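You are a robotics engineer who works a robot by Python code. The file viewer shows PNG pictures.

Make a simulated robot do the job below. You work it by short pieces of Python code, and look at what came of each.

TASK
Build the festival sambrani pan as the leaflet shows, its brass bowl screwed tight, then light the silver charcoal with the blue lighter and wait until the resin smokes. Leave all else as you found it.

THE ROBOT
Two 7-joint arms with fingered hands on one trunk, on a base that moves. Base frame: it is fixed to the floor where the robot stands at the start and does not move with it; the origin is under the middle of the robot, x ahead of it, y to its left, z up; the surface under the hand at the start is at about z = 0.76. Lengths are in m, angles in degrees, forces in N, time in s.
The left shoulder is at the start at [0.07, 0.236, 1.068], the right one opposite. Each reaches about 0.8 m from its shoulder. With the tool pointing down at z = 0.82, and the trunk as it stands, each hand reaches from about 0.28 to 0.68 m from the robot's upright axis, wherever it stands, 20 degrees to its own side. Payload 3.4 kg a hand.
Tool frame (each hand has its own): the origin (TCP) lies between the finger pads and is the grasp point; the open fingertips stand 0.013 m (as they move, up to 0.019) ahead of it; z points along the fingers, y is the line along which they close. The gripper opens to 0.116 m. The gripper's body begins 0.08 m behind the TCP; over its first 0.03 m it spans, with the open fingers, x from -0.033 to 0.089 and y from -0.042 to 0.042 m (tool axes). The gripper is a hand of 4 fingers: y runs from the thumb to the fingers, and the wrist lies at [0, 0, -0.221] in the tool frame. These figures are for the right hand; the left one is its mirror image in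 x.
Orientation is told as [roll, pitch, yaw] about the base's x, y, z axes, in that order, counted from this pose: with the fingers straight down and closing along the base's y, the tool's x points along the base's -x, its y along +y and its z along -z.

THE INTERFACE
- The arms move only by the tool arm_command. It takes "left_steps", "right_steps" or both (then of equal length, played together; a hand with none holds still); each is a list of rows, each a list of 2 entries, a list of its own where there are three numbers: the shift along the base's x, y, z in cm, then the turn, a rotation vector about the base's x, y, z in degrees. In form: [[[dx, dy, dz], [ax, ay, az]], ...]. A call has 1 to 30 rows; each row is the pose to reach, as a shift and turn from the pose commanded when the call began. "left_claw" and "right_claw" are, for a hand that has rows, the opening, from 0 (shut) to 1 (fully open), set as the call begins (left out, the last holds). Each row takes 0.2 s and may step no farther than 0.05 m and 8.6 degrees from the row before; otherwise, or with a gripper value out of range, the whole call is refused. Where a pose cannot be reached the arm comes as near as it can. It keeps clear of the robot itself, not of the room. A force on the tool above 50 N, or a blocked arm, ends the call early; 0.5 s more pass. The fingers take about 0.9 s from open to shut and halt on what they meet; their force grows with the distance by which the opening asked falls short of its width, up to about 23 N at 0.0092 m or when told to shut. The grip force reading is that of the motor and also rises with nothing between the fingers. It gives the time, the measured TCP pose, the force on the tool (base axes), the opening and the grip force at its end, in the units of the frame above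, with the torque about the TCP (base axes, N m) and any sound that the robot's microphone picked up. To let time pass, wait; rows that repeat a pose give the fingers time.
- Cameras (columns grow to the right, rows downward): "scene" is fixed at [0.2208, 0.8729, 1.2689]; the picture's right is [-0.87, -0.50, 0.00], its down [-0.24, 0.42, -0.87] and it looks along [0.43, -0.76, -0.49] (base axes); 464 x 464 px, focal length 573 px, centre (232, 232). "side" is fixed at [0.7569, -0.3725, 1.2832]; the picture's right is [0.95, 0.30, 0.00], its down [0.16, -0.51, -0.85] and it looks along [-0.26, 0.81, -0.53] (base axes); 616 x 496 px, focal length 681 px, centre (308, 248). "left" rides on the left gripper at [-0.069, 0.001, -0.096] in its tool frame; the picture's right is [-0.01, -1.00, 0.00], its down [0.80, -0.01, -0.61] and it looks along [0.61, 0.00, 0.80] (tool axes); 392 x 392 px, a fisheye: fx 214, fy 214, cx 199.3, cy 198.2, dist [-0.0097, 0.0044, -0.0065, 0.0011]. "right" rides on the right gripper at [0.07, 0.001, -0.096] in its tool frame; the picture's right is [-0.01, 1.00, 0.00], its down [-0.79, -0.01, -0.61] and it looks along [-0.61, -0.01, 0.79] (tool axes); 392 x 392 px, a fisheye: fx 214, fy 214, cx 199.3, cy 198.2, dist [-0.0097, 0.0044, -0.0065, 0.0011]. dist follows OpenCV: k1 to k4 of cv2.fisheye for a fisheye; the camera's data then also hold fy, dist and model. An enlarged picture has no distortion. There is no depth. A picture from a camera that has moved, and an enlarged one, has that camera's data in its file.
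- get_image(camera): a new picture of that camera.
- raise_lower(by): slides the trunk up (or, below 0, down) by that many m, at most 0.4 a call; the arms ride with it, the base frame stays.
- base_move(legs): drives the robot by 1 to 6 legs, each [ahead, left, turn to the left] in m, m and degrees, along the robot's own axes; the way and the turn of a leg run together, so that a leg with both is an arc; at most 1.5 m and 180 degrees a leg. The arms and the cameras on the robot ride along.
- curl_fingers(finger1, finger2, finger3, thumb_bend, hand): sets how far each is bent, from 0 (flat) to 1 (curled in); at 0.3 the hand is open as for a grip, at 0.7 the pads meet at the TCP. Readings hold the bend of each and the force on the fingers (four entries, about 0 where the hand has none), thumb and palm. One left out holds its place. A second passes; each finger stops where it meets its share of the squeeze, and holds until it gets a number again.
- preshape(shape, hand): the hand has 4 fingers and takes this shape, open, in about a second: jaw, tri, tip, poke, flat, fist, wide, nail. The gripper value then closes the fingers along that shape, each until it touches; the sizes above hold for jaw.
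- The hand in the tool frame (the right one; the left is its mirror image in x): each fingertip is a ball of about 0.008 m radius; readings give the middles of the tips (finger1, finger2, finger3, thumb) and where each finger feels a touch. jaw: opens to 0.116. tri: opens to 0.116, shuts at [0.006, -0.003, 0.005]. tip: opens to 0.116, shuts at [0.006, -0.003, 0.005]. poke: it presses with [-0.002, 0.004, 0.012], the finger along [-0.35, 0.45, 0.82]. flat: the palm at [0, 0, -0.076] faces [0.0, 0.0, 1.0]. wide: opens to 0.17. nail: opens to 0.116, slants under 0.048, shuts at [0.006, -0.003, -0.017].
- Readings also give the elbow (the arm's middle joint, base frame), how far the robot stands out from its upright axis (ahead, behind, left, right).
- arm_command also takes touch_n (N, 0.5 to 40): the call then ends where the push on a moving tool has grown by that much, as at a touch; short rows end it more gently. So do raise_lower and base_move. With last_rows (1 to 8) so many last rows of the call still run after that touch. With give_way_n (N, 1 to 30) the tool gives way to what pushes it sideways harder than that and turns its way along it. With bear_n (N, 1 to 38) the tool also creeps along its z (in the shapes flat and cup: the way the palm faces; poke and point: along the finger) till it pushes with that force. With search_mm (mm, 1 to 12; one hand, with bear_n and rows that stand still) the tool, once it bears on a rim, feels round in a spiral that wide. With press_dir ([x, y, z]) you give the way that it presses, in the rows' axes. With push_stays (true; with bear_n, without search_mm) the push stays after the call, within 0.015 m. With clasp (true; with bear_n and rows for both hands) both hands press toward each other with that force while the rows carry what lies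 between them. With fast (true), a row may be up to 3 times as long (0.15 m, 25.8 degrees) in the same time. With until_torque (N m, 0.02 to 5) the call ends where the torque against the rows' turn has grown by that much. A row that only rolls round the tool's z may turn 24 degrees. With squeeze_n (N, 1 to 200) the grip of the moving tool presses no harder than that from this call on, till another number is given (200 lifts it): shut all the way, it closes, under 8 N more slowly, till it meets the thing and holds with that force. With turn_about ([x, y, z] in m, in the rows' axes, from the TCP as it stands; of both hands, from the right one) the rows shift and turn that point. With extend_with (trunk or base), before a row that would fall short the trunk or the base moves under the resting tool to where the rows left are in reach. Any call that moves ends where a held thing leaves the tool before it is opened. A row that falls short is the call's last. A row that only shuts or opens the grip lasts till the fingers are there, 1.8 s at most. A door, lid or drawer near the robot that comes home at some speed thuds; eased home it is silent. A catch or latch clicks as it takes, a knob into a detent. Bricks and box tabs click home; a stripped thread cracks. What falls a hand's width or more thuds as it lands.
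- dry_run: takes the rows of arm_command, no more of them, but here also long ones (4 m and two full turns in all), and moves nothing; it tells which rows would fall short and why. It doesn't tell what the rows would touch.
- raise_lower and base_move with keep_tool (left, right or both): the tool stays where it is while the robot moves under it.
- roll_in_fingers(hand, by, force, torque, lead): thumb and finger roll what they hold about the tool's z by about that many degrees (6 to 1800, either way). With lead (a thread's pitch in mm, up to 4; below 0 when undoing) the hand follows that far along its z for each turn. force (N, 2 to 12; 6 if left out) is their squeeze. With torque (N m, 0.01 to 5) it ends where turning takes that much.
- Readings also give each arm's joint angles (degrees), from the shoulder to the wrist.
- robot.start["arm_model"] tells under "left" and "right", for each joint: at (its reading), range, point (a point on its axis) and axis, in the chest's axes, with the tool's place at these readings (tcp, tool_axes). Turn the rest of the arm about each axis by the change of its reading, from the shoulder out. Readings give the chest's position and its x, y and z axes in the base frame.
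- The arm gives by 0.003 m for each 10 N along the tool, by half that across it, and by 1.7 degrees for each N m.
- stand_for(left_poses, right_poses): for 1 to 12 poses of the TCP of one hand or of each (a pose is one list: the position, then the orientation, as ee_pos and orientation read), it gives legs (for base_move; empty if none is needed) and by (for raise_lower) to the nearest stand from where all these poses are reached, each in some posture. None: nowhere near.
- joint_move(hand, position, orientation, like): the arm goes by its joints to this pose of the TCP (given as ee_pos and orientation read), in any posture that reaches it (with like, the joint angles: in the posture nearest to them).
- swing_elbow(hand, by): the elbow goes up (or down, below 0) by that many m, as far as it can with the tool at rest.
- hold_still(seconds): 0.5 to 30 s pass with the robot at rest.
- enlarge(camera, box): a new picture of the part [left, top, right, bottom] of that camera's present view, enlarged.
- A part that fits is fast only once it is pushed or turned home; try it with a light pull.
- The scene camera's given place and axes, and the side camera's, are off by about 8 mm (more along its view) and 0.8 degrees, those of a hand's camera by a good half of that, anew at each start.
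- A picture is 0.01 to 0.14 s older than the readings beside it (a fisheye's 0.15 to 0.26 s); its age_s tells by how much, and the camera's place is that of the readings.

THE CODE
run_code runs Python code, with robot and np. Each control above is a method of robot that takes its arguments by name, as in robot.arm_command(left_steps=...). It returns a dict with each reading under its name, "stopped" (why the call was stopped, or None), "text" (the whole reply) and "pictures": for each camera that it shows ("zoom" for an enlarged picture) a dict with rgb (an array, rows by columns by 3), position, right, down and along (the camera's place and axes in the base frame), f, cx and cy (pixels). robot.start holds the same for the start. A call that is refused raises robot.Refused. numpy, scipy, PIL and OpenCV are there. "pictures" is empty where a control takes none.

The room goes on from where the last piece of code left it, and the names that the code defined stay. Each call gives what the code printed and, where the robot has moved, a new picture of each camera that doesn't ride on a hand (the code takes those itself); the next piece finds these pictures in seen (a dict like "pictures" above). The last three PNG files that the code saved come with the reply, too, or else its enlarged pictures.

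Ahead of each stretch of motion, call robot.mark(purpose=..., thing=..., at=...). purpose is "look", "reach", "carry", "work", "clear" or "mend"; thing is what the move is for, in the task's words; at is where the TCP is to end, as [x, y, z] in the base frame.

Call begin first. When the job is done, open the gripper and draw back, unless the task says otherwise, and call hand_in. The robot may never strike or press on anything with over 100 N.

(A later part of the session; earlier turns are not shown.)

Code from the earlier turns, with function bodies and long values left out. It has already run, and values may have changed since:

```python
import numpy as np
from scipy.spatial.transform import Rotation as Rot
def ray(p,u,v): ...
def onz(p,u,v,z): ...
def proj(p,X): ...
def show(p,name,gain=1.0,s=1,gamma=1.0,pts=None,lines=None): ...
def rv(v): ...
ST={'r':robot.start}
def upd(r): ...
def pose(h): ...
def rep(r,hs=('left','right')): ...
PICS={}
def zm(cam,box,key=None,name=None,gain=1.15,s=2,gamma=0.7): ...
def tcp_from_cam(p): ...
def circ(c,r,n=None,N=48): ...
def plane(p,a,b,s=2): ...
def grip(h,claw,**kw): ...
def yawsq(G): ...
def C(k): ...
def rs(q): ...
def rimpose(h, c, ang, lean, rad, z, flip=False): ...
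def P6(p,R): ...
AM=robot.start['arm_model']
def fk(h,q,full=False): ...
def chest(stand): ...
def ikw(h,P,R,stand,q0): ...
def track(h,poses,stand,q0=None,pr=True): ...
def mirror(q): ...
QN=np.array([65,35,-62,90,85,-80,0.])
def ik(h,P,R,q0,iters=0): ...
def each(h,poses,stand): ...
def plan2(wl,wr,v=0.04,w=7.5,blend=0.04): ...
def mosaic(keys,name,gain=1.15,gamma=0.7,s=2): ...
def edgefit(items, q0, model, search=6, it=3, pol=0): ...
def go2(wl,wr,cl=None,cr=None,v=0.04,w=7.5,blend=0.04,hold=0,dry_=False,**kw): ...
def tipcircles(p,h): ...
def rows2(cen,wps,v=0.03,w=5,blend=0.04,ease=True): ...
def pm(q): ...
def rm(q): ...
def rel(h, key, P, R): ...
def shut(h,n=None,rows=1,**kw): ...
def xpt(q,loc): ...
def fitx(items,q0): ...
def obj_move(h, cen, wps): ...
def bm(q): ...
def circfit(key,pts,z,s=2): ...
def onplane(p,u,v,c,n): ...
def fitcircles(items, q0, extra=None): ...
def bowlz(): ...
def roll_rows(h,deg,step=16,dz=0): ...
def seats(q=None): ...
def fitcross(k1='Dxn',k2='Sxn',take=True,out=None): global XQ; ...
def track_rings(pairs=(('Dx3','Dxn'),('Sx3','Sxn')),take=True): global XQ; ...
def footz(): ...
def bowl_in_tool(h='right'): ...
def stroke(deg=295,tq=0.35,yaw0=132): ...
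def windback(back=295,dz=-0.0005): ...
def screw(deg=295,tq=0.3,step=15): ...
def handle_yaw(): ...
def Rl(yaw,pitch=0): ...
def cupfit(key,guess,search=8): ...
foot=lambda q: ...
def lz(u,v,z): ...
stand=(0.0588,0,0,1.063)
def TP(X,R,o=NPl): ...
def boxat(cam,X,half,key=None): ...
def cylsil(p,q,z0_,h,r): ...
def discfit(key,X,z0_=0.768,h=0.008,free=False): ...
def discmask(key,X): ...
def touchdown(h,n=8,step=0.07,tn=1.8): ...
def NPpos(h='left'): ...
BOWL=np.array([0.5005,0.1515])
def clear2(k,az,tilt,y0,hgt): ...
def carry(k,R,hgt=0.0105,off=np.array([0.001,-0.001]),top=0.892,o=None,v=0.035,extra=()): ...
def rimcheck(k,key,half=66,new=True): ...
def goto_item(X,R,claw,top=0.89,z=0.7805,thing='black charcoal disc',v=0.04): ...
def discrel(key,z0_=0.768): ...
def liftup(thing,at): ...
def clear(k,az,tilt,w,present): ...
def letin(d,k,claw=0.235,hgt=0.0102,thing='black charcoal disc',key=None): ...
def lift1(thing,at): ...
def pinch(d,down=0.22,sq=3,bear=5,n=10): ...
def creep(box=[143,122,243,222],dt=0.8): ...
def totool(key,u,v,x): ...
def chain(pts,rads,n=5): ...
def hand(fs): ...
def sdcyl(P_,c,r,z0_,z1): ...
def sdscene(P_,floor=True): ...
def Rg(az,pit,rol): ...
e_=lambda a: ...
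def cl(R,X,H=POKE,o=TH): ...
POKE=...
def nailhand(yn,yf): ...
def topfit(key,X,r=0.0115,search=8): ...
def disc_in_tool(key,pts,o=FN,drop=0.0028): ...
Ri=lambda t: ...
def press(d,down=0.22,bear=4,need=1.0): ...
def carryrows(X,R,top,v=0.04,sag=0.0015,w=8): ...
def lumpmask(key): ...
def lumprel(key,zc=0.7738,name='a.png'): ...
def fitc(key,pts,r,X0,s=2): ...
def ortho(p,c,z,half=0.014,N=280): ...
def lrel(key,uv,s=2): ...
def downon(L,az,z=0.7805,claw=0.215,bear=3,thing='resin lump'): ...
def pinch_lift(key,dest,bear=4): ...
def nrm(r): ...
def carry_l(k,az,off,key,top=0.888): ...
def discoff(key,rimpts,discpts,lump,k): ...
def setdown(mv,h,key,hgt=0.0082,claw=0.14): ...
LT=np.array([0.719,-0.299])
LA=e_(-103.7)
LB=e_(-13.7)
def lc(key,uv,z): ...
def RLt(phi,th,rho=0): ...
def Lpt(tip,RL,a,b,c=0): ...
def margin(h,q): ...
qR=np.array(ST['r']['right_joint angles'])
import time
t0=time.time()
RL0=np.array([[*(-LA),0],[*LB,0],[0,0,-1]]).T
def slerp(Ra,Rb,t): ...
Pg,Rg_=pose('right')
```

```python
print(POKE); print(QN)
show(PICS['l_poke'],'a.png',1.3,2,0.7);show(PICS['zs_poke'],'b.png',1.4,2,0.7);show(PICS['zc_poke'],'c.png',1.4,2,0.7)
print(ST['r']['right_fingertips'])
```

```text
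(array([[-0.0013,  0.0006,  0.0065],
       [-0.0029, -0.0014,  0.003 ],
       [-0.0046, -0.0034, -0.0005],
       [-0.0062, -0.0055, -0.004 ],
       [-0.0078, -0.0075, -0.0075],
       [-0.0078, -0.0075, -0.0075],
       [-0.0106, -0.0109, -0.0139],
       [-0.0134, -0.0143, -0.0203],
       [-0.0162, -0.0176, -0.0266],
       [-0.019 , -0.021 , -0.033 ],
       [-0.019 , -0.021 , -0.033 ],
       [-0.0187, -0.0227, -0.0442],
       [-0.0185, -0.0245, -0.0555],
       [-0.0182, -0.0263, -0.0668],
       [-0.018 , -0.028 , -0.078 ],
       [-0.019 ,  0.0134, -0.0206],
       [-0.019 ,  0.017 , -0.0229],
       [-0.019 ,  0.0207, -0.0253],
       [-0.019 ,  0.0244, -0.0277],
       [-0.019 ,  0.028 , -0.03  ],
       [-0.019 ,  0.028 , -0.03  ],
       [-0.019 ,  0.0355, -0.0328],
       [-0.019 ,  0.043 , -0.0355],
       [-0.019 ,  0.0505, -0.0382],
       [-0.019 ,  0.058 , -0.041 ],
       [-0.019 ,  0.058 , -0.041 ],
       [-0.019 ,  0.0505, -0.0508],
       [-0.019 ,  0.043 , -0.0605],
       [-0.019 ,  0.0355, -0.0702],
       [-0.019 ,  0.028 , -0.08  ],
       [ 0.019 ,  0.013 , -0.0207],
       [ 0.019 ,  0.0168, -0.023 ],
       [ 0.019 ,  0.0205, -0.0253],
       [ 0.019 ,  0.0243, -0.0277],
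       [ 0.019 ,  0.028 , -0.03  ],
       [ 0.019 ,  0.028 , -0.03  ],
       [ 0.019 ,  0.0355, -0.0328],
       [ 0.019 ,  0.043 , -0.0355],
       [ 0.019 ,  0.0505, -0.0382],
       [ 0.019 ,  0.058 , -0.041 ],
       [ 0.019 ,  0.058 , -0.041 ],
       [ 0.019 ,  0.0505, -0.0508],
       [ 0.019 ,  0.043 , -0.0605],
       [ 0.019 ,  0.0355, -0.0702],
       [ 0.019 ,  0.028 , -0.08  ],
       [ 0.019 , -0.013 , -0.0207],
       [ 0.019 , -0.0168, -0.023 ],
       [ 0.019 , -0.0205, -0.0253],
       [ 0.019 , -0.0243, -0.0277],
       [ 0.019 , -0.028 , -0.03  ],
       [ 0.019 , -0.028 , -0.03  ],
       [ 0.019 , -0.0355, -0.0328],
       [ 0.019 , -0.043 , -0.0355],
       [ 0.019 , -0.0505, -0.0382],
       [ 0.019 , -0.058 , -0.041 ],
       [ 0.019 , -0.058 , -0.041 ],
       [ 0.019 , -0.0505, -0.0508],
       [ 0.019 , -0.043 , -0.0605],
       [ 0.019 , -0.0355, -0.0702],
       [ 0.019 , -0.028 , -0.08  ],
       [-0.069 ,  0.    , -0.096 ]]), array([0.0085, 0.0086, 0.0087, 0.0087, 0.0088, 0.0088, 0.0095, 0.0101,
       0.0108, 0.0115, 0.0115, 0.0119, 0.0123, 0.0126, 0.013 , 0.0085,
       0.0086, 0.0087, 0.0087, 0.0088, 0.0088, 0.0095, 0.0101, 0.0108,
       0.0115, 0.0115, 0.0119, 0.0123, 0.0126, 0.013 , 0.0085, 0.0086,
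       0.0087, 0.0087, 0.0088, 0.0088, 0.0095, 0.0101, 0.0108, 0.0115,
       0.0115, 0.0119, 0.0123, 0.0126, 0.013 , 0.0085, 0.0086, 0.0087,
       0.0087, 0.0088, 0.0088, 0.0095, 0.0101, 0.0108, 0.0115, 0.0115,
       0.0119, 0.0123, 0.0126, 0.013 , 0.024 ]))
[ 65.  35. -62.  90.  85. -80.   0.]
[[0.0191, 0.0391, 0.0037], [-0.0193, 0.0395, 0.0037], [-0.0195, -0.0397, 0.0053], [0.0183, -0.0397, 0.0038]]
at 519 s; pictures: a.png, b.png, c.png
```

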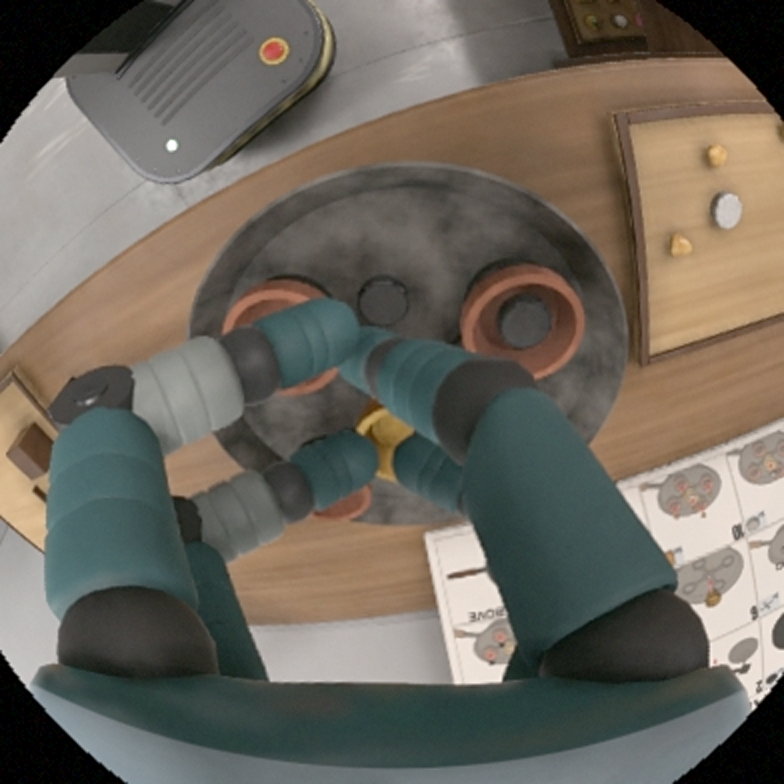

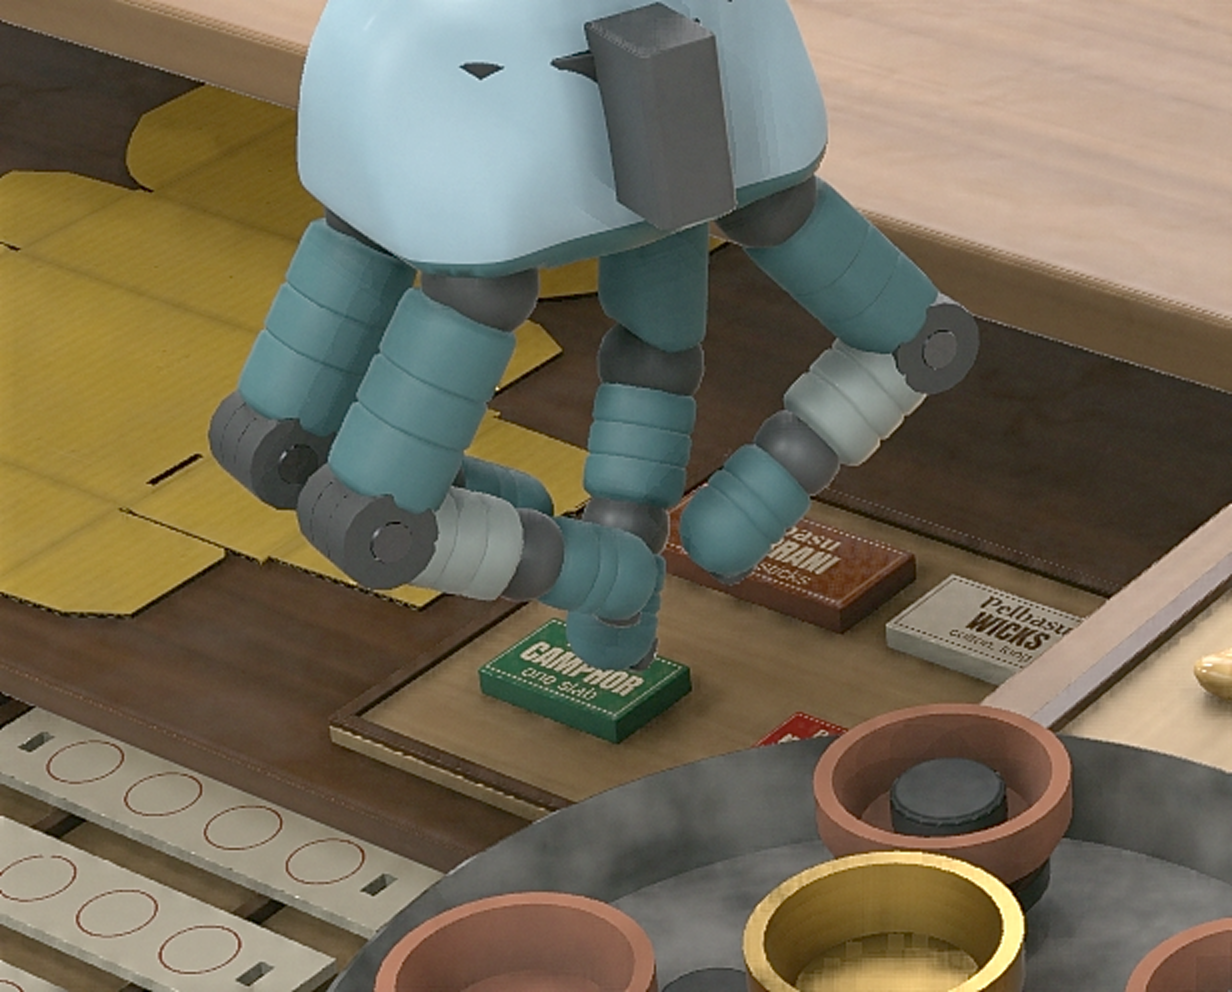

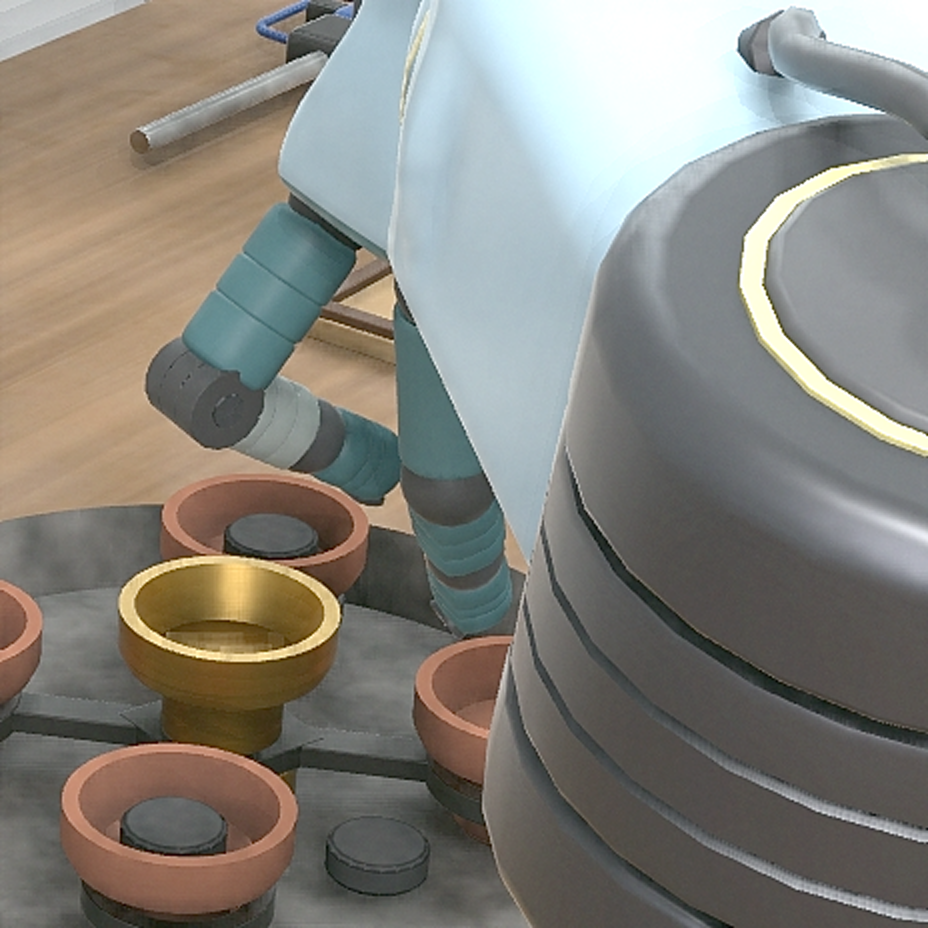

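```python
def RLp(psi,eps,lam):
    z=np.array([*(np.cos(np.radians(eps))*e_(psi)),np.sin(np.radians(eps))]);y=np.array([*e_(psi+90),0]);x=np.cross(y,z)
    return np.array([x,y,z]).T@rv([0,0,-lam])
RL=RLp(80,10,25);print(RL.round(2))
F1=np.array([-0.019,0.066,0.0045]);F3=np.array([0.019,-0.066,0.0045])
def leftpose(tip,RL,mode,ta=0,tb=0,roll=0,a=0.135,b=0.029,c=0.002):
    X=Lpt(tip,RL,a,b,c)
    B=np.array([RL[:,1],RL[:,0],-RL[:,2]]).T if mode==1 else np.array([-RL[:,1],-RL[:,0],-RL[:,2]]).T
    Q=Rot.from_rotvec(np.radians(ta)*RL[:,1]+np.radians(-tb)*RL[:,0]).as_matrix()   # ta>0: wrist toward nose, tb>0: wrist toward guard side
    R=Q@B@rv([0,0,roll]);return X-R@(F1 if mode==1 else F3),R
P,R=leftpose([0,0,0],RL,1,15,15);print('wrist dir in lighter frame',RL.T@-R[:,2])
t0=time.time()
for psi in(70,85,100):
  for eps in(0,20):
    for lam in(10,30):
        RL=RLp(psi,eps,lam);n=RL[:,0];tip=np.array([*(BOWL-0.012*n[:2]/np.linalg.norm(n[:2])),0.859]);P=Lpt(tip,RL,0.2095,0.0085,-0.005)
        q,ep,er=ikw('right',P,RL,stand,np.array([50,15,-70,130,0,-55,-55.]))
        c,Rz=chest(stand);el=c+Rz@fk('right',q,True)[3][3]
        print(psi,eps,lam,'R',q.round(0),'%.3f'%ep,'el',el.round(2),'wr',(P-0.221*RL[:,2]).round(2))
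        for mode in(1,3):
            Pl,Rl_=leftpose(tip,RL,mode,0,15)
            q,ep,er=ikw('left',Pl,Rl_,stand,np.array([50,25,-60,110,20,-90,80. if mode==1 else -100]))
            el=c+Rz@fk('left',q,True)[3][3]
            print('      L',mode,q.round(0),'%.3f'%ep,'el',el.round(2),'wr',(Pl-0.221*Rl_[:,2]).round(2))
print(time.time()-t0)
```

```text
[[ 0.44 -0.88  0.17]
 [ 0.08  0.23  0.97]
 [-0.89 -0.42  0.17]]
wrist dir in lighter frame [0.2559 0.2559 0.9322]
70 0 10 R [ 50.  19. -57. 127.  33. -39. -73.] 0.000 el [ 0.35 -0.3   0.9 ] wr [ 0.37 -0.04  1.06]
      L 1 [ 14.  23.  22. 118. 126. -99. 130.] 0.000 el [0.22 0.35 0.83] wr [0.43 0.4  1.04]
      L 3 [ 14.  23.  22. 118. 126. -99. -50.] 0.000 el [0.22 0.35 0.83] wr [0.43 0.4  1.04]
70 0 30 R [ 42.  14. -65. 134.  15. -45. -87.] 0.000 el [ 0.32 -0.27  0.87] wr [ 0.31 -0.02  1.04]
      L 1 [   2.   13.   33.  123.  131. -108.  109.] 0.000 el [0.16 0.31 0.8 ] wr [0.38 0.42 0.98]
      L 3 [   2.   13.   33.  123.  131. -108.  -71.] 0.000 el [0.16 0.31 0.8 ] wr [0.38 0.42 0.98]
70 20 10 R [  18.   27.  -45.  136.   58.  -13. -117.] 0.000 el [ 0.23 -0.34  0.83] wr [ 0.35 -0.11  0.97]
      L 1 [ 20.  33.   8. 130. 116. -92. 134.] 0.000 el [0.24 0.39 0.86] wr [0.41 0.32 1.1 ]
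      L 3 [ 20.  33.   8. 130. 116. -92. -46.] 0.000 el [0.24 0.39 0.86] wr [0.41 0.32 1.1 ]
70 20 30 R [   1.   17.  -51.  139.   46.  -18. -147.] 0.000 el [ 0.15 -0.29  0.8 ] wr [ 0.29 -0.07  0.95]
      L 1 [   6.   15.   26.  137.  119. -110.  113.] 0.000 el [0.18 0.32 0.81] wr [0.36 0.36 1.05]
      L 3 [   6.   15.   26.  137.  119. -110.  -67.] 0.000 el [0.18 0.32 0.81] wr [0.36 0.36 1.05]
85 0 10 R [  59.   28.  -60.  120.   81.  -25. -109.] 0.000 el [ 0.36 -0.34  0.95] wr [ 0.43 -0.07  1.06]
      L 1 [  7.  12.  28. 134. 112. -93. 136.] 0.000 el [0.19 0.31 0.8 ] wr [0.37 0.38 1.04]
      L 3 [  7.  12.  28. 134. 112. -93. -44.] 0.000 el [0.19 0.31 0.8 ] wr [0.37 0.38 1.04]
85 0 30 R [  48.   27.  -61.  132.   56.  -29. -112.] 0.000 el [ 0.33 -0.34  0.9 ] wr [ 0.36 -0.06  1.04]
      L 1 [  -7.    0.   37.  140.  119. -101.  109.] 0.000 el [0.12 0.25 0.79] wr [0.32 0.38 0.98]
      L 3 [  -7.    0.   37.  140.  119. -102.  -71.] 0.000 el [0.12 0.25 0.79] wr [0.32 0.38 0.98]
85 20 10 R [ 70.  49. -87. 123.  50.  25. -75.] 0.000 el [ 0.32 -0.42  1.  ] wr [ 0.43 -0.14  0.97]
      L 1 [ 16.  31.   8. 141. 100. -82. 145.] 0.000 el [0.22 0.38 0.85] wr [0.37 0.29 1.1 ]
      L 3 [ 16.  31.   8. 141. 100. -82. -35.] 0.000 el [0.22 0.38 0.85] wr [0.37 0.29 1.1 ]
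85 20 30 R [  57.   47.  -85.  134.   62.   18. -121.] 0.000 el [ 0.31 -0.42  0.95] wr [ 0.36 -0.12  0.95]
      L 1 [   2.   12.   23.  144.  105. -101.  115.] 0.018 el [0.17 0.3  0.8 ] wr [0.31 0.32 1.05]
      L 3 [   2.   12.   23.  144.  105. -101.  -65.] 0.018 el [0.17 0.3  0.8 ] wr [0.31 0.32 1.05]
100 0 10 R [  51.   20.  -47.  108.  111.  -47. -142.] 0.000 el [ 0.35 -0.31  0.91] wr [ 0.49 -0.08  1.06]
      L 1 [  1.   6.  28. 144.  99. -86. 138.] 0.012 el [0.16 0.28 0.79] wr [0.32 0.34 1.04]
      L 3 [  1.   6.  28. 144.  99. -86. -42.] 0.012 el [0.16 0.28 0.79] wr [0.32 0.34 1.04]
100 0 30 R [ 102.   38. -107.  124.   40.   20.  -69.] 0.000 el [ 0.36 -0.38  1.1 ] wr [ 0.42 -0.09  1.04]
      L 1 [-18.  -2.  30. 144. 111. -88.  98.] 0.031 el [0.07 0.24 0.8 ] wr [0.26 0.33 0.98]
      L 3 [-18.  -2.  30. 144. 111. -88. -82.] 0.031 el [0.07 0.24 0.8 ] wr [0.26 0.33 0.98]
100 20 10 R [ 80.  43. -95. 106.  29.  46. -45.] 0.000 el [ 0.35 -0.4   1.02] wr [ 0.5  -0.15  0.97]
      L 1 [ 20.  37.  -1. 144.  84. -72. 159.] 0.013 el [0.23 0.4  0.87] wr [0.34 0.25 1.1 ]
      L 3 [ 20.  37.  -1. 144.  84. -72. -21.] 0.013 el [0.23 0.4  0.87] wr [0.34 0.25 1.1 ]
100 20 30 R [ 75.  49. -96. 121.  32.  39. -77.] 0.000 el [ 0.32 -0.42  1.01] wr [ 0.43 -0.14  0.95]
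      L 1 [  4.   7.  13. 144.  87. -95. 117.] 0.048 el [0.18 0.28 0.8 ] wr [0.28 0.27 1.05]
      L 3 [  4.   7.  13. 144.  87. -95. -63.] 0.048 el [0.18 0.28 0.8 ] wr [0.28 0.27 1.05]
6.715021848678589
at 519 s; pictures: none, as the robot has not moved
```

```python
def rowsabs(h,wps):
    p,R=pose(h);return [[[float(x) for x in (np.array(P)-p)*100],[float(x) for x in Rot.from_matrix(Q@R.T).as_rotvec(degrees=True)]] for P,Q in wps]
def graspR(lean,h=0.0,a=0.209,b=0.0083):
    R=RL0@rv([-lean,0,0]);X=np.array([*(LT+a*LA+b*LB),0.760+0.0145+h]);return X-R@np.array([0,0,0.0045]),R
for lean in(6,7,8,9,10):
    print(lean,robot.dry_run(right_steps=rowsabs('right',[graspR(lean,0.04),graspR(lean)]))['text'][:330])
print(graspR(9))
```

```text
6 right hand would fall short: row 1, 2 (row 1: the arm is stretched; short by 0.005 m and 0.0 degrees; no clear posture reaches the last pose from here; it does with the base 0.1 m ahead and 0.0 to the left; it does with the tool turned by [-4.0, -15.0, 0.0] degrees about the base axes; with extend_with the robot looks for a plac
7 right hand would fall short: row 2 (row 2: the arm is stretched; short by 0.01 m and 0.0 degrees; the last pose is in reach with the trunk moved by -0.05 m; with extend_with the robot looks for a place from which the rows are in reach)
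right fingertips at the last pose, as now bent (base frame): [[0.719, -0.493, 0.78], [0.71, -0
8 every row is in reach
right fingertips at the last pose, as now bent (base frame): [[0.718, -0.493, 0.781], [0.71, -0.53, 0.781], [0.634, -0.511, 0.769], [0.643, -0.475, 0.77]]
9 every row is in reach
right fingertips at the last pose, as now bent (base frame): [[0.718, -0.493, 0.782], [0.71, -0.53, 0.782], [0.634, -0.511, 0.768], [0.643, -0.475, 0.769]]
10 every row is in reach
right fingertips at the last pose, as now bent (base frame): [[0.718, -0.493, 0.782], [0.71, -0.53, 0.783], [0.634, -0.511, 0.768], [0.643, -0.475, 0.769]]
(array([ 0.6769, -0.5039,  0.7789]), array([[ 0.2368,  0.9596,  0.152 ],
       [ 0.9715, -0.2339, -0.037 ],
       [ 0.    ,  0.1564, -0.9877]]))
at 519 s; pictures: scene, side
```

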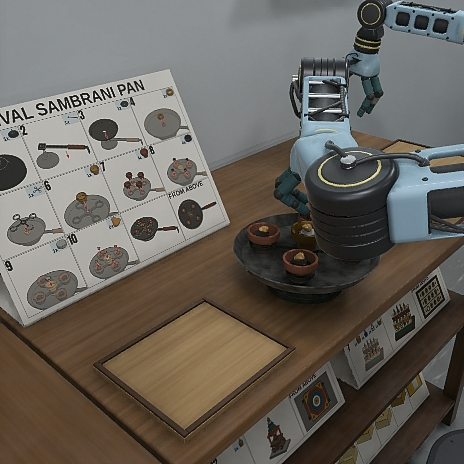

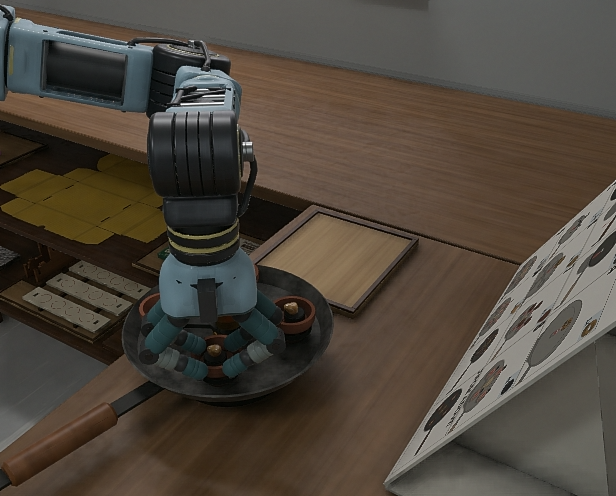

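```python
def tipfor(RL,r=0.012,z=0.859):
    n=RL[:,0];return np.array([*(BOWL-r*n[:2]/np.linalg.norm(n[:2])),z])
def rightfor(tip,RL): return Lpt(tip,RL,0.209,0.0083,-0.006),RL
def paths(psi,eps,lam,tb=15,mode=3):
    RL=RLp(psi,eps,lam);tip=tipfor(RL)
    Pg,Rg0=graspR(9.5)
    Rm=rv([0,0,-65])@RL0@rv([-35,0,0]); Rm=slerp(Rm,RL,0.12)
    wr=[(Pg+[0,0,0.04],Rg0),(Pg,Rg0),(Pg+[-0.03,0.01,0.09],Rg0),(np.array([0.52,-0.3,1.0]),slerp(Rg0,Rm,0.6)),(np.array([0.46,-0.15,1.06]),Rm),(rightfor(tip+[0,-0.04,0.05],RL)[0],slerp(Rm,RL,0.8)),rightfor(tip+[0,0,0.03],RL),rightfor(tip,RL)]
    Pl,Ql=leftpose(tip,RL,mode,0,tb);p,Ra=pose('left')
    wl=[(p+[0,0,0.06],Ra),(np.array([0.47,0.2,0.98]),slerp(Ra,Ql,0.4)),(Pl-0.1*Ql[:,2],Ql),(Pl-0.1*Ql[:,2],Ql),(Pl-0.1*Ql[:,2],Ql),(Pl-0.1*Ql[:,2],Ql),(Pl-0.1*Ql[:,2],Ql),(Pl-0.1*Ql[:,2],Ql),(Pl,Ql)]
    wr=wr+[wr[-1]]
    return wl,wr,RL,tip
for cfg in((72,0,25,15),(65,0,25,20),(80,0,20,15)):
    wl,wr,RL,tip=paths(*cfg)
    r=robot.dry_run(left_steps=rowsabs('left',wl),right_steps=rowsabs('right',wr));print(cfg,r['text']);print([k for k in r])
    print('mid',np.round(wr[4][1],2), 'left rot',np.degrees(Rot.from_matrix(wl[-1][1]@pose('left')[1].T).magnitude()))
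```

```text
(72, 0, 25, 15) right hand would fall short: row 6, 7, 8, 9 (row 6: joint 5, 7 at its end (1 is at the shoulder); short by 0.096 m and 37.0 degrees; the last pose is in reach with the trunk moved by -0.05 m; with extend_with the robot looks for a place from which the rows are in reach)
left fingertips at the last pose, as now bent (base frame): [[0.347, 0.216, 1.027], [0.382, 0.215, 1.041], [0.394, 0.211, 1.014], [0.36, 0.211, 0.998]]
right fingertips at the last pose, as now bent (base frame): [[0.372, 0.193, 1.013], [0.356, 0.198, 1.047], [0.425, 0.177, 1.08], [0.439, 0.171, 1.046]]
['stopped', 'text', 'right hand would fall short', 'left fingertips at the last pose, as now bent (base frame)', 'right fingertips at the last pose, as now bent (base frame)', 'pictures']
mid [[ 1.    0.03 -0.03]
 [ 0.02 -0.94 -0.35]
 [-0.04  0.35 -0.94]] left rot 99.71885913541337
(65, 0, 25, 20) right hand would fall short: row 6, 7, 8, 9 (row 6: joint 5, 7 at its end (1 is at the shoulder); short by 0.111 m and 41.0 degrees; the last pose is in reach with the trunk moved by -0.05 m; with extend_with the robot looks for a place from which the rows are in reach)
left fingertips at the last pose, as now bent (base frame): [[0.354, 0.232, 1.026], [0.389, 0.23, 1.04], [0.401, 0.224, 1.013], [0.366, 0.225, 0.997]]
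right fingertips at the last pose, as now bent (base frame): [[0.378, 0.208, 1.013], [0.362, 0.215, 1.047], [0.429, 0.185, 1.08], [0.441, 0.178, 1.046]]
['stopped', 'text', 'right hand would fall short', 'left fingertips at the last pose, as now bent (base frame)', 'right fingertips at the last pose, as now bent (base frame)', 'pictures']
mid [[ 1.    0.02 -0.02]
 [ 0.01 -0.94 -0.34]
 [-0.03  0.34 -0.94]] left rot 101.1469598446301
(80, 0, 20, 15) right hand would fall short: row 6, 7, 8, 9 (row 6: joint 5, 7 at its end (1 is at the shoulder); short by 0.087 m and 34.0 degrees; the last pose is in reach with the trunk moved by -0.05 m; with extend_with the robot looks for a place from which the rows are in reach)
left fingertips at the last pose, as now bent (base frame): [[0.355, 0.192, 1.039], [0.391, 0.195, 1.051], [0.401, 0.194, 1.023], [0.365, 0.189, 1.009]]
right fingertips at the last pose, as now bent (base frame): [[0.381, 0.172, 1.023], [0.368, 0.175, 1.058], [0.442, 0.163, 1.085], [0.453, 0.16, 1.05]]
['stopped', 'text', 'right hand would fall short', 'left fingertips at the last pose, as now bent (base frame)', 'right fingertips at the last pose, as now bent (base frame)', 'pictures']
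mid [[ 1.    0.04 -0.05]
 [ 0.02 -0.93 -0.36]
 [-0.06  0.36 -0.93]] left rot 102.88431971585754
at 519 s; pictures: scene, side
```

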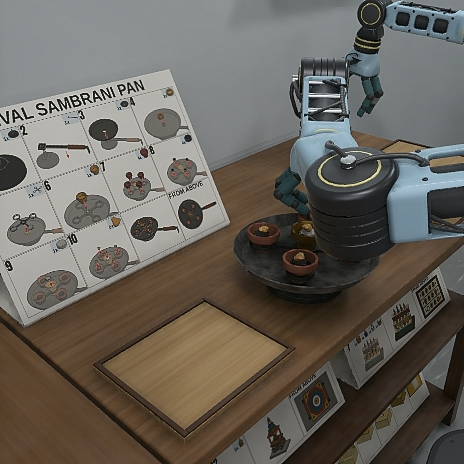

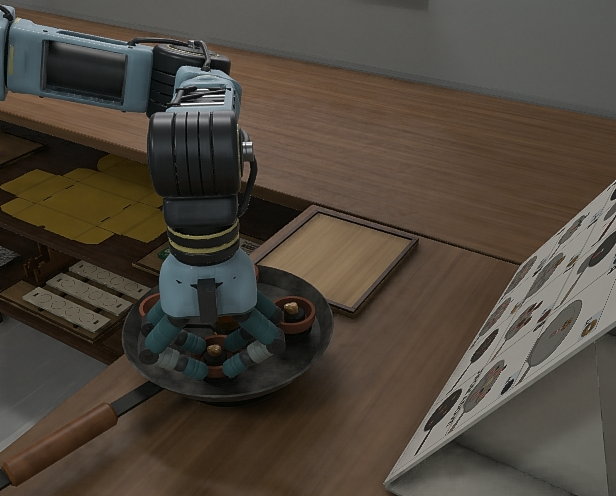

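```python
def paths(psi,eps,lam,tb=15,mode=3):
    RL=RLp(psi,eps,lam);tip=tipfor(RL)
    Pg,Rg0=graspR(9.5)
    Rm=rv([0,0,-80])@RL0@rv([45,0,0]); Rm=slerp(Rm,RL,0.15)
    wr=[(Pg+[0,0,0.04],Rg0),(Pg,Rg0),(Pg+[-0.03,0.01,0.09],Rg0),(np.array([0.53,-0.28,0.97]),slerp(Rg0,Rm,0.55)),(np.array([0.46,-0.05,1.04]),Rm),(rightfor(tip+[0,-0.05,0.05],RL)[0],slerp(Rm,RL,0.7)),rightfor(tip+[0,0,0.03],RL),rightfor(tip,RL)]
    Pl,Ql=leftpose(tip,RL,mode,0,tb);p,Ra=pose('left')
    wl=[(p+[0,0,0.06],Ra),(np.array([0.47,0.2,0.98]),slerp(Ra,Ql,0.4)),(Pl-0.1*Ql[:,2],Ql),(Pl-0.1*Ql[:,2],Ql),(Pl-0.1*Ql[:,2],Ql),(Pl-0.1*Ql[:,2],Ql),(Pl-0.1*Ql[:,2],Ql),(Pl-0.1*Ql[:,2],Ql),(Pl,Ql)]
    wr=wr+[wr[-1]]
    return wl,wr,RL,tip
for cfg in((72,0,25,15),(65,0,25,20),(80,0,20,15),(72,-10,30,15)):
    wl,wr,RL,tip=paths(*cfg)
    r=robot.dry_run(left_steps=rowsabs('left',wl),right_steps=rowsabs('right',wr));print(cfg,r['text'].split('\n')[0])
wl,wr,RL,tip=paths(72,0,25,15)
o=track('right',wr,stand);o=track('left',[wl[i] for i in(0,1,2,8)],stand)
print([round(np.degrees(Rot.from_matrix(w[1]@wr[1][1].T).magnitude())) for w in wr])
```

```text
(72, 0, 25, 15) right hand would fall short: row 6, 7, 8, 9 (row 6: joint 5, 7 at its end (1 is at the shoulder); short by 0.03 m and 7.0 degrees; the last pose is in reach with the trunk moved by -0.05 m; with extend_with the robot looks for a place from which the rows are in reach)
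(65, 0, 25, 20) right hand would fall short: row 6, 7, 8, 9 (row 6: joint 5, 7 at its end (1 is at the shoulder); short by 0.045 m and 12.0 degrees; the last pose is in reach with the trunk moved by -0.05 m; with extend_with the robot looks for a place from which the rows are in reach)
(80, 0, 20, 15) right hand would fall short: row 6, 7, 8, 9 (row 6: joint 5, 7 at its end (1 is at the shoulder); short by 0.024 m and 6.0 degrees; the last pose is in reach with the trunk moved by -0.05 m; with extend_with the robot looks for a place from which the rows are in reach)
(72, -10, 30, 15) right hand would fall short: row 6, 7, 8, 9 (row 6: joint 5, 7 at its end (1 is at the shoulder); short by 0.064 m and 13.0 degrees; the last pose is in reach with the trunk moved by -0.05 m; with extend_with the robot looks for a place from which the rows are in reach)
    right [ 0.677 -0.504  0.819] [ 81.  41. -68.  28.  72. -82.  -0.] err 0.0000 0.0 elbow [ 0.35 -0.39  1.04]
    right [ 0.677 -0.504  0.779] [ 78.  38. -68.  23.  74. -77.  -3.] err 0.0000 0.0 elbow [ 0.36 -0.38  1.02]
    right [ 0.647 -0.494  0.869] [ 79.  53. -62.  53.  71. -91.  10.] err 0.0000 0.0 elbow [ 0.31 -0.44  1.04]
    right [ 0.53 -0.28  0.97] [  71.   57.  -44.   87.  106. -111.   95.] err 0.0000 0.0 elbow [ 0.29 -0.45  1.03]
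    right [ 0.46 -0.05  1.04] [ 64.  49. -38. 119. 110. -77. 170.] err 0.0000 0.0 elbow [ 0.31 -0.43  1.  ]
    right [0.398 0.129 1.096] [ 117.   40. -104.  133.  164.    8.  172.] err 0.0095 3.9 elbow [ 0.34 -0.39  1.16]
    right [0.398 0.179 1.076] [ 96.  27. -97. 132. 164.  34. 172.] err 0.0092 4.1 elbow [ 0.39 -0.33  1.09]
    right [0.398 0.179 1.046] [  96.   26. -100.  132.  164.   35.  172.] err 0.0032 1.5 elbow [ 0.39 -0.33  1.08]
    right [0.398 0.179 1.046] [  96.   26. -100.  132.  164.   35.  172.] err 0.0032 1.5 elbow [ 0.39 -0.33  1.08]
    left [0.524 0.066 0.896] [  77.   25.  -65.   97.   80. -108.  -88.] err 0.0000 0.0 elbow [0.39 0.33 1.02]
    left [0.47 0.2  0.98] [ 63.  63. -41. 104. 121. -98. -97.] err 0.0000 0.0 elbow [0.27 0.47 1.02]
    left [0.376 0.295 1.011] [   7.   24.   40.  107.  137. -115.  -68.] err 0.0000 0.0 elbow [0.18 0.36 0.83]
    left [0.369 0.196 1.022] [   4.   13.   32.  125.  128. -105.  -64.] err 0.0000 0.0 elbow [0.17 0.31 0.8 ]
[0, 0, 0, 58, 106, 152, 172, 172, 172]
at 519 s; pictures: scene, side
```

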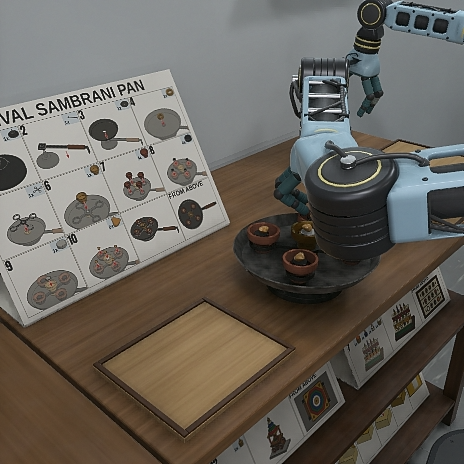

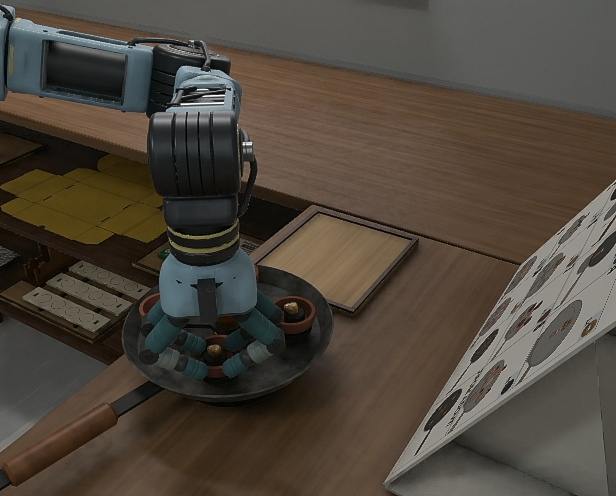

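```python
def longway(Ra,Rb,t):
    v=Rot.from_matrix(Rb@Ra.T).as_rotvec();a=np.linalg.norm(v);v=v/a
    if v[2]<0: v=-v;a=2*np.pi-a
    return Rot.from_rotvec(v*a*t).as_matrix()@Ra,np.degrees(a),v
TIPO=np.array([0.209,-0.0062,0.006])
for cfg in((72,0,25),(65,0,20),(72,-10,20),(65,-10,15)):
    RL=RLp(*cfg);tip=tipfor(RL);Pg,Rg0=graspR(9.5);P1=rightfor(tip+[0,0,0.04],RL)[0]
    print(cfg,longway(Rg0,RL,1)[1:])
    pts=[Pg+[-0.03,0.01,0.08],np.array([0.59,-0.42,0.95]),np.array([0.54,-0.29,1.03]),np.array([0.49,-0.14,1.08]),np.array([0.45,0.02,1.10]),P1+[0.01,-0.04,0.015],P1,P1-[0,0,0.04]]
    ts=[0,0.15,0.38,0.6,0.8,0.95,1,1]
    wr=[(P,longway(Rg0,RL,t)[0]) for P,t in zip(pts,ts)]
    q=np.array([78,38,-68,23,74,-77,-3.])
    for P,R in wr:
        q,ep,er=ikw('right',P,R,stand,q);c,Rz=chest(stand)
        print('  ',q.round(0),'%.3f'%ep,'el',(c+fk('right',q,True)[3][3]).round(2),'tip',(P+R@TIPO).round(2))
```

```text
(72, 0, 25) (np.float64(188.02251099017516), array([-0.394 , -0.6183,  0.6801]))
   [ 77.  53. -62.  53.  72. -90.  10.] 0.000 el [ 0.31 -0.44  1.04] tip [ 0.69 -0.29  0.85]
   [ 71.  78. -54. 105.  72. -85.  18.] 0.000 el [ 0.21 -0.5   1.05] tip [ 0.57 -0.22  0.91]
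   [ 74.  92. -54. 142.  61. -66.  15.] 0.000 el [ 0.15 -0.51  1.07] tip [ 0.47 -0.14  0.91]
   [ 55.  64. -28. 144.  53. -67. -15.] 0.048 el [ 0.25 -0.48  1.01] tip [ 0.43 -0.07  0.89]
   [ 50.  33. -43. 144.  26. -58. -46.] 0.036 el [ 0.33 -0.37  0.92] tip [0.45 0.03 0.89]
   [ 56.  22. -58. 139.  23. -50. -65.] 0.000 el [ 0.36 -0.31  0.93] tip [0.48 0.12 0.9 ]
   [ 54.  15. -60. 133.  28. -45. -79.] 0.000 el [ 0.36 -0.28  0.92] tip [0.49 0.16 0.9 ]
   [ 44.  16. -61. 133.  24. -42. -86.] 0.000 el [ 0.33 -0.29  0.88] tip [0.49 0.16 0.86]
(65, 0, 20) (np.float64(179.66373958251438), array([-0.4032, -0.6047,  0.6869]))
   [ 77.  53. -62.  53.  72. -90.  10.] 0.000 el [ 0.31 -0.44  1.04] tip [ 0.69 -0.29  0.85]
   [ 71.  76. -54. 104.  72. -86.  18.] 0.000 el [ 0.22 -0.5   1.05] tip [ 0.57 -0.22  0.91]
   [ 74.  88. -52. 140.  63. -72.  16.] 0.000 el [ 0.17 -0.51  1.07] tip [ 0.47 -0.13  0.91]
   [ 64.  57. -34. 144.  51. -81.  -8.] 0.044 el [ 0.29 -0.46  1.01] tip [ 0.42 -0.06  0.9 ]
   [ 59.  28. -49. 144.  21. -73. -34.] 0.038 el [ 0.35 -0.35  0.95] tip [0.44 0.03 0.89]
   [ 63.  20. -62. 137.  16. -57. -50.] 0.000 el [ 0.37 -0.3   0.96] tip [0.48 0.12 0.91]
   [ 59.  13. -64. 131.  18. -51. -64.] 0.000 el [ 0.37 -0.27  0.94] tip [0.49 0.16 0.9 ]
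   [ 49.  14. -64. 131.  13. -47. -70.] 0.000 el [ 0.34 -0.28  0.89] tip [0.49 0.16 0.86]
(72, -10, 20) (np.float64(185.9879930078281), array([-0.3429, -0.5708,  0.7461]))
   [ 77.  53. -62.  53.  72. -90.  10.] 0.000 el [ 0.31 -0.44  1.04] tip [ 0.69 -0.29  0.85]
   [ 71.  77. -53. 103.  74. -86.  15.] 0.000 el [ 0.22 -0.5   1.05] tip [ 0.57 -0.22  0.91]
   [ 75.  90. -52. 137.  71. -68.   7.] 0.000 el [ 0.16 -0.51  1.07] tip [ 0.45 -0.14  0.92]
   [ 63.  69. -31. 144.  66. -67. -16.] 0.027 el [ 0.24 -0.49  1.03] tip [ 0.4  -0.08  0.9 ]
   [ 66.  40. -46. 144.  45. -65. -38.] 0.018 el [ 0.34 -0.39  0.99] tip [0.42 0.01 0.89]
   [ 72.  18. -61. 127.  39. -53. -60.] 0.000 el [ 0.39 -0.29  1.  ] tip [0.48 0.12 0.91]
   [ 71.  12. -64. 120.  42. -49. -72.] 0.000 el [ 0.39 -0.27  0.99] tip [0.49 0.16 0.9 ]
   [ 64.  12. -66. 122.  36. -47. -75.] 0.000 el [ 0.38 -0.27  0.95] tip [0.49 0.16 0.86]
(65, -10, 15) (np.float64(176.88420734464862), array([-0.3515, -0.5587,  0.7512]))
   [ 77.  53. -62.  53.  72. -90.  10.] 0.000 el [ 0.31 -0.44  1.04] tip [ 0.69 -0.29  0.85]
   [ 71.  75. -53. 102.  74. -88.  15.] 0.000 el [ 0.22 -0.49  1.05] tip [ 0.57 -0.22  0.91]
   [ 75.  86. -50. 136.  71. -74.   9.] 0.000 el [ 0.17 -0.51  1.07] tip [ 0.45 -0.14  0.92]
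   [ 68.  63. -34. 144.  63. -79.  -9.] 0.024 el [ 0.27 -0.47  1.03] tip [ 0.39 -0.07  0.91]
   [ 73.  35. -50. 144.  41. -75. -26.] 0.019 el [ 0.36 -0.38  1.01] tip [0.41 0.01 0.9 ]
   [ 77.  15. -63. 124.  34. -58. -49.] 0.000 el [ 0.4  -0.28  1.01] tip [0.48 0.13 0.91]
   [ 75.  10. -65. 118.  35. -53. -60.] 0.000 el [ 0.4  -0.26  1.  ] tip [0.49 0.16 0.9 ]
   [ 67.  10. -67. 119.  29. -51. -62.] 0.000 el [ 0.39 -0.26  0.97] tip [0.49 0.16 0.86]
at 519 s; pictures: none, as the robot has not moved
```

```python
RL=RLp(72,0,20);tip=tipfor(RL);Pl,Ql=leftpose(tip,RL,3,0,20)
Pg,Rg0=graspR(9.5)
robot.mark(purpose='reach',thing='blue lighter',at=list(Pg))
r=upd(robot.preshape(shape='jaw',hand='right'))
p,Ra=pose('left')
wl=[(p+[0,0,0.035],Ra),(np.array([0.515,0.11,0.92]),slerp(Ra,Ql,0.1)),(np.array([0.46,0.25,0.975]),slerp(Ra,Ql,0.45))]
wr=[(Pg+[-0.003,0,0.05],Rg0),(Pg+[0,0,0.024],Rg0)]
r=go2(wl,wr,cr=0.36,v=0.035,hold=1)
zm('right',[150,60,290,240],'r_g1','a.png',gain=1.3)
zm('side',[115,245,340,400],'s_all','b.png',gain=1.5,s=2)
```

```text
t 523.6 stopped: None
  left [0.4608, 0.2499, 0.9746] [39.5, 24.1, 140.5] F [0.1, 0.5, 0.4] T [0.01, -0.02, 0.03] w 0.0164 g 0.1 ff [0.1, 0.1, 0.0, 0.0, 0.1, 0.0]
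  right [0.676, -0.5026, 0.8035] [9.7, -0.1, -103.6] F [0.2, -0.3, -0.4] T [0.0, -0.01, 0.0] w 0.0423 g 0.1 ff [0.1, 0.0, 0.1, 0.0, 0.1, 0.0]
  | left joints allow a turn about the tool's z of: [70.0, -280.0]
  | right joints allow a turn about the tool's z of: [170.0, -170.0]
at 524 s; pictures: scene, side, a.png, b.png
```

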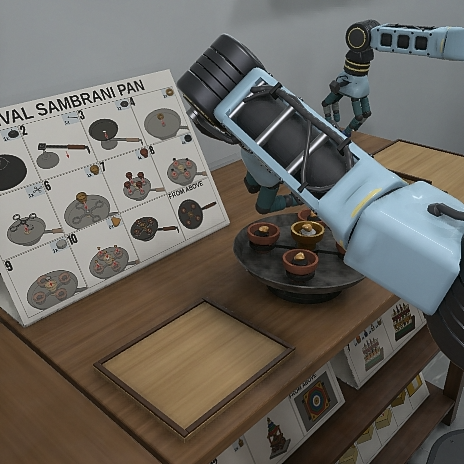

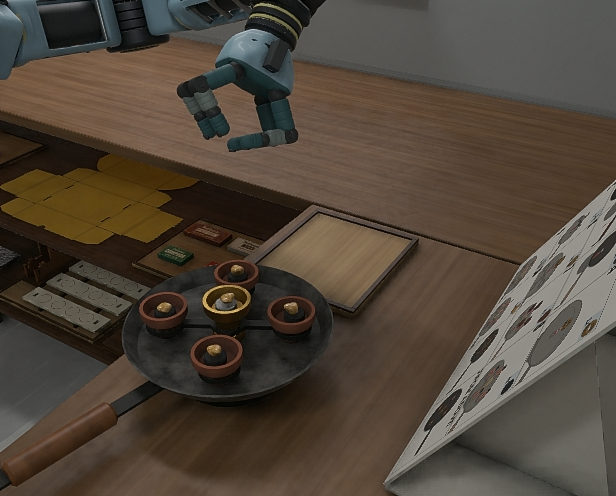

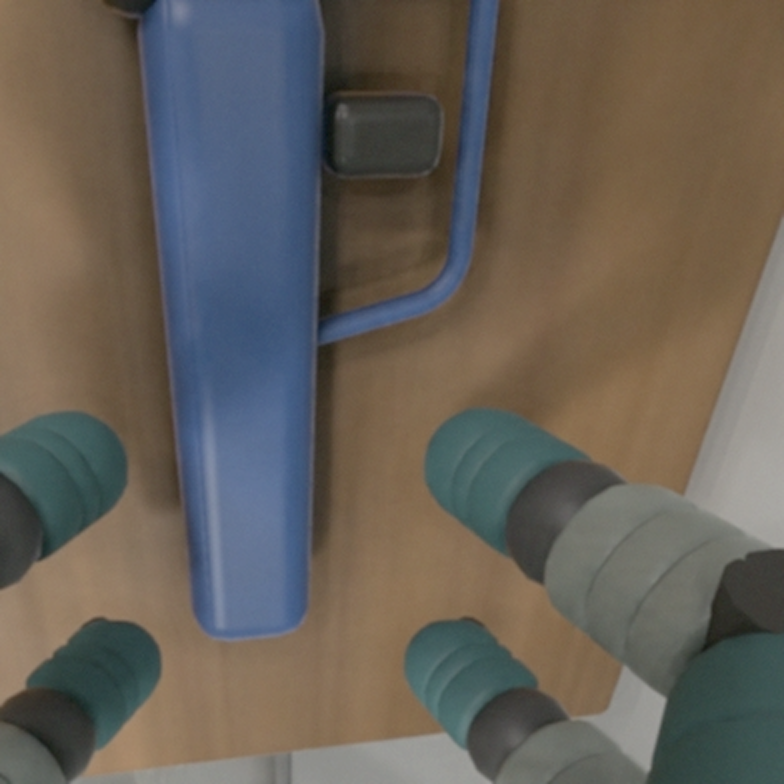

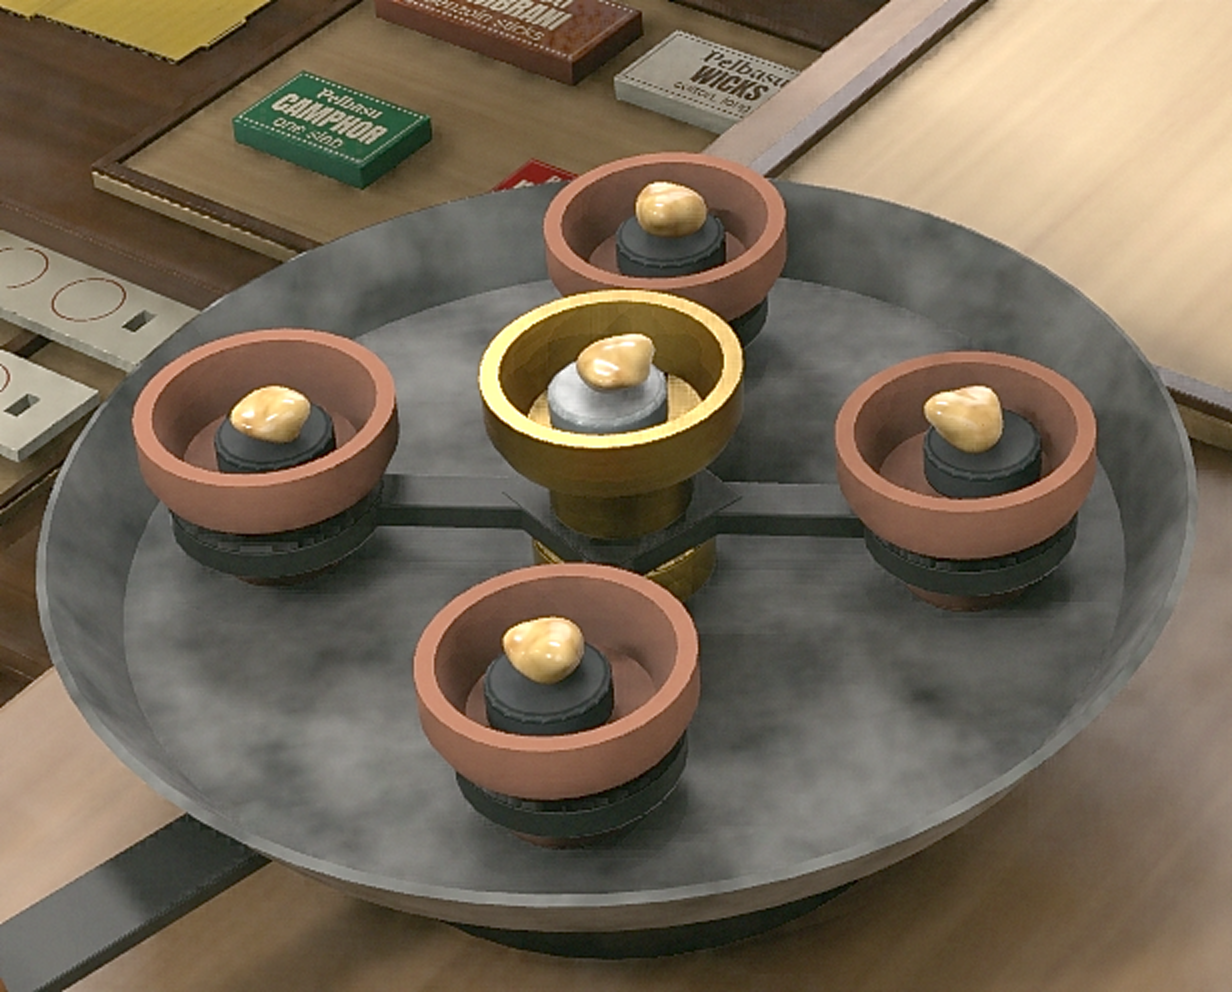

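```python
for nm,uv,z in[('g',(320,333),0.77),('trig fl',(335,96),0.775),('trig rr',(436,174),0.775),('R1',(321,200),0.778),('R2',(314,480),0.778),('topL',(208,480),0.779),('L',(183,480),0.762),('butt',(255,637),0.778),('buttL',(213,636),0.779),('buttR',(306,615),0.778)]:
    print(nm,lc('r_g1',uv,z))
tp,tR=tcp_from_cam(PICS['r_g1'])
for t in ST['r']['right_fingertips']:
    X=tp+tR@np.array(t);print(np.round([(X[:2]-LT)@LA*1000,(X[:2]-LT)@LB*1000,X[2]*1000],1),proj(C('r_g1'),X)*2)
def tri2(k1,u1,k2,u2):
    o1,d1=ray(C(k1),u1[0]/2,u1[1]/2);o2,d2=ray(C(k2),u2[0]/2,u2[1]/2)
    t=np.linalg.lstsq(np.array([d1,-d2]).T,o2-o1,rcond=None)[0];a,b=o1+t[0]*d1,o2+t[1]*d2;return (a+b)/2,np.linalg.norm(a-b)
for u1,u2 in(((315,738),(320,333)),((428,585),(436,174)),((340,516),(335,96))):
    X,e=tri2('r_trig',u1,'r_g1',u2);print(np.round([(X[:2]-LT)@LA*1000,(X[:2]-LT)@LB*1000,X[2]*1000],1),e)
```

```text
g [179.8  18.2]
trig fl [147.4  18.4]
trig rr [156.8  33.6]
R1 [159.2  16.2]
R2 [202.3  16.1]
topL [200.2  -2.3]
L [208.4  -6.3]
butt [235.7   4.8]
buttL [233.6  -3.6]
buttR [231.5  15. ]
[190.2  34.9 802.7] [478.5964 471.5394]
[226.8  35.5 802.3] [449.3148 664.808 ]
[227.1 -20.4 793.2] [119.7996 667.0506]
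[190.6 -21.8 793.9] [ 74.3285 476.3554]
[172.6  13.3 794.7] 0.0008573406228867332
[148.5  12.3 836.9] 0.0008494833533204043
[145.5  13.3 799.7] 0.0014781897634327126
at 524 s; pictures: none, as the robot has not moved
```

```python
robot.mark(purpose='reach',thing='blue lighter',at=list(pose('right')[0]-[0,0,0.024]))
rows=[[[0,0,-z],[0,0,0]] for z in(0.5,1.0,1.5,1.9,2.15,2.3,2.42,2.54,2.66,2.78)]
r=upd(robot.arm_command(right_steps=rows,right_claw=0.28,touch_n=2.2));rep(r,('right',));print(r['right_fingertips'],r.get('right_touch'))
zm('right',[150,60,290,240],'r_g2','a.png',gain=1.3)
```

```text
t 526.3 stopped: stopped in row 10 (right hand): the force on the tool changed by as much as was asked; the commanded pose now lies on the row's line, as far along as the tool got
  right [0.675, -0.5017, 0.7788] [9.6, -0.1, -103.7] F [0.3, 0.1, 0.2] T [0.03, 0.01, 0.0] w 0.032 g 0.0 ff [0.0, 0.0, 0.0, 0.1, 0.3, 0.0]
  | right joints allow a turn about the tool's z of: [170.0, -170.0]
  | stopped in row 10 (right hand): the force on the tool changed by as much as was asked; the commanded pose now lies on the row's line, as far along as the tool got
[[0.0187, 0.024, 0.0053], [-0.0187, 0.0244, 0.004], [-0.019, -0.0235, 0.0044], [0.0181, -0.0246, 0.0052]] None
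at 526 s; pictures: scene, side, a.png
```

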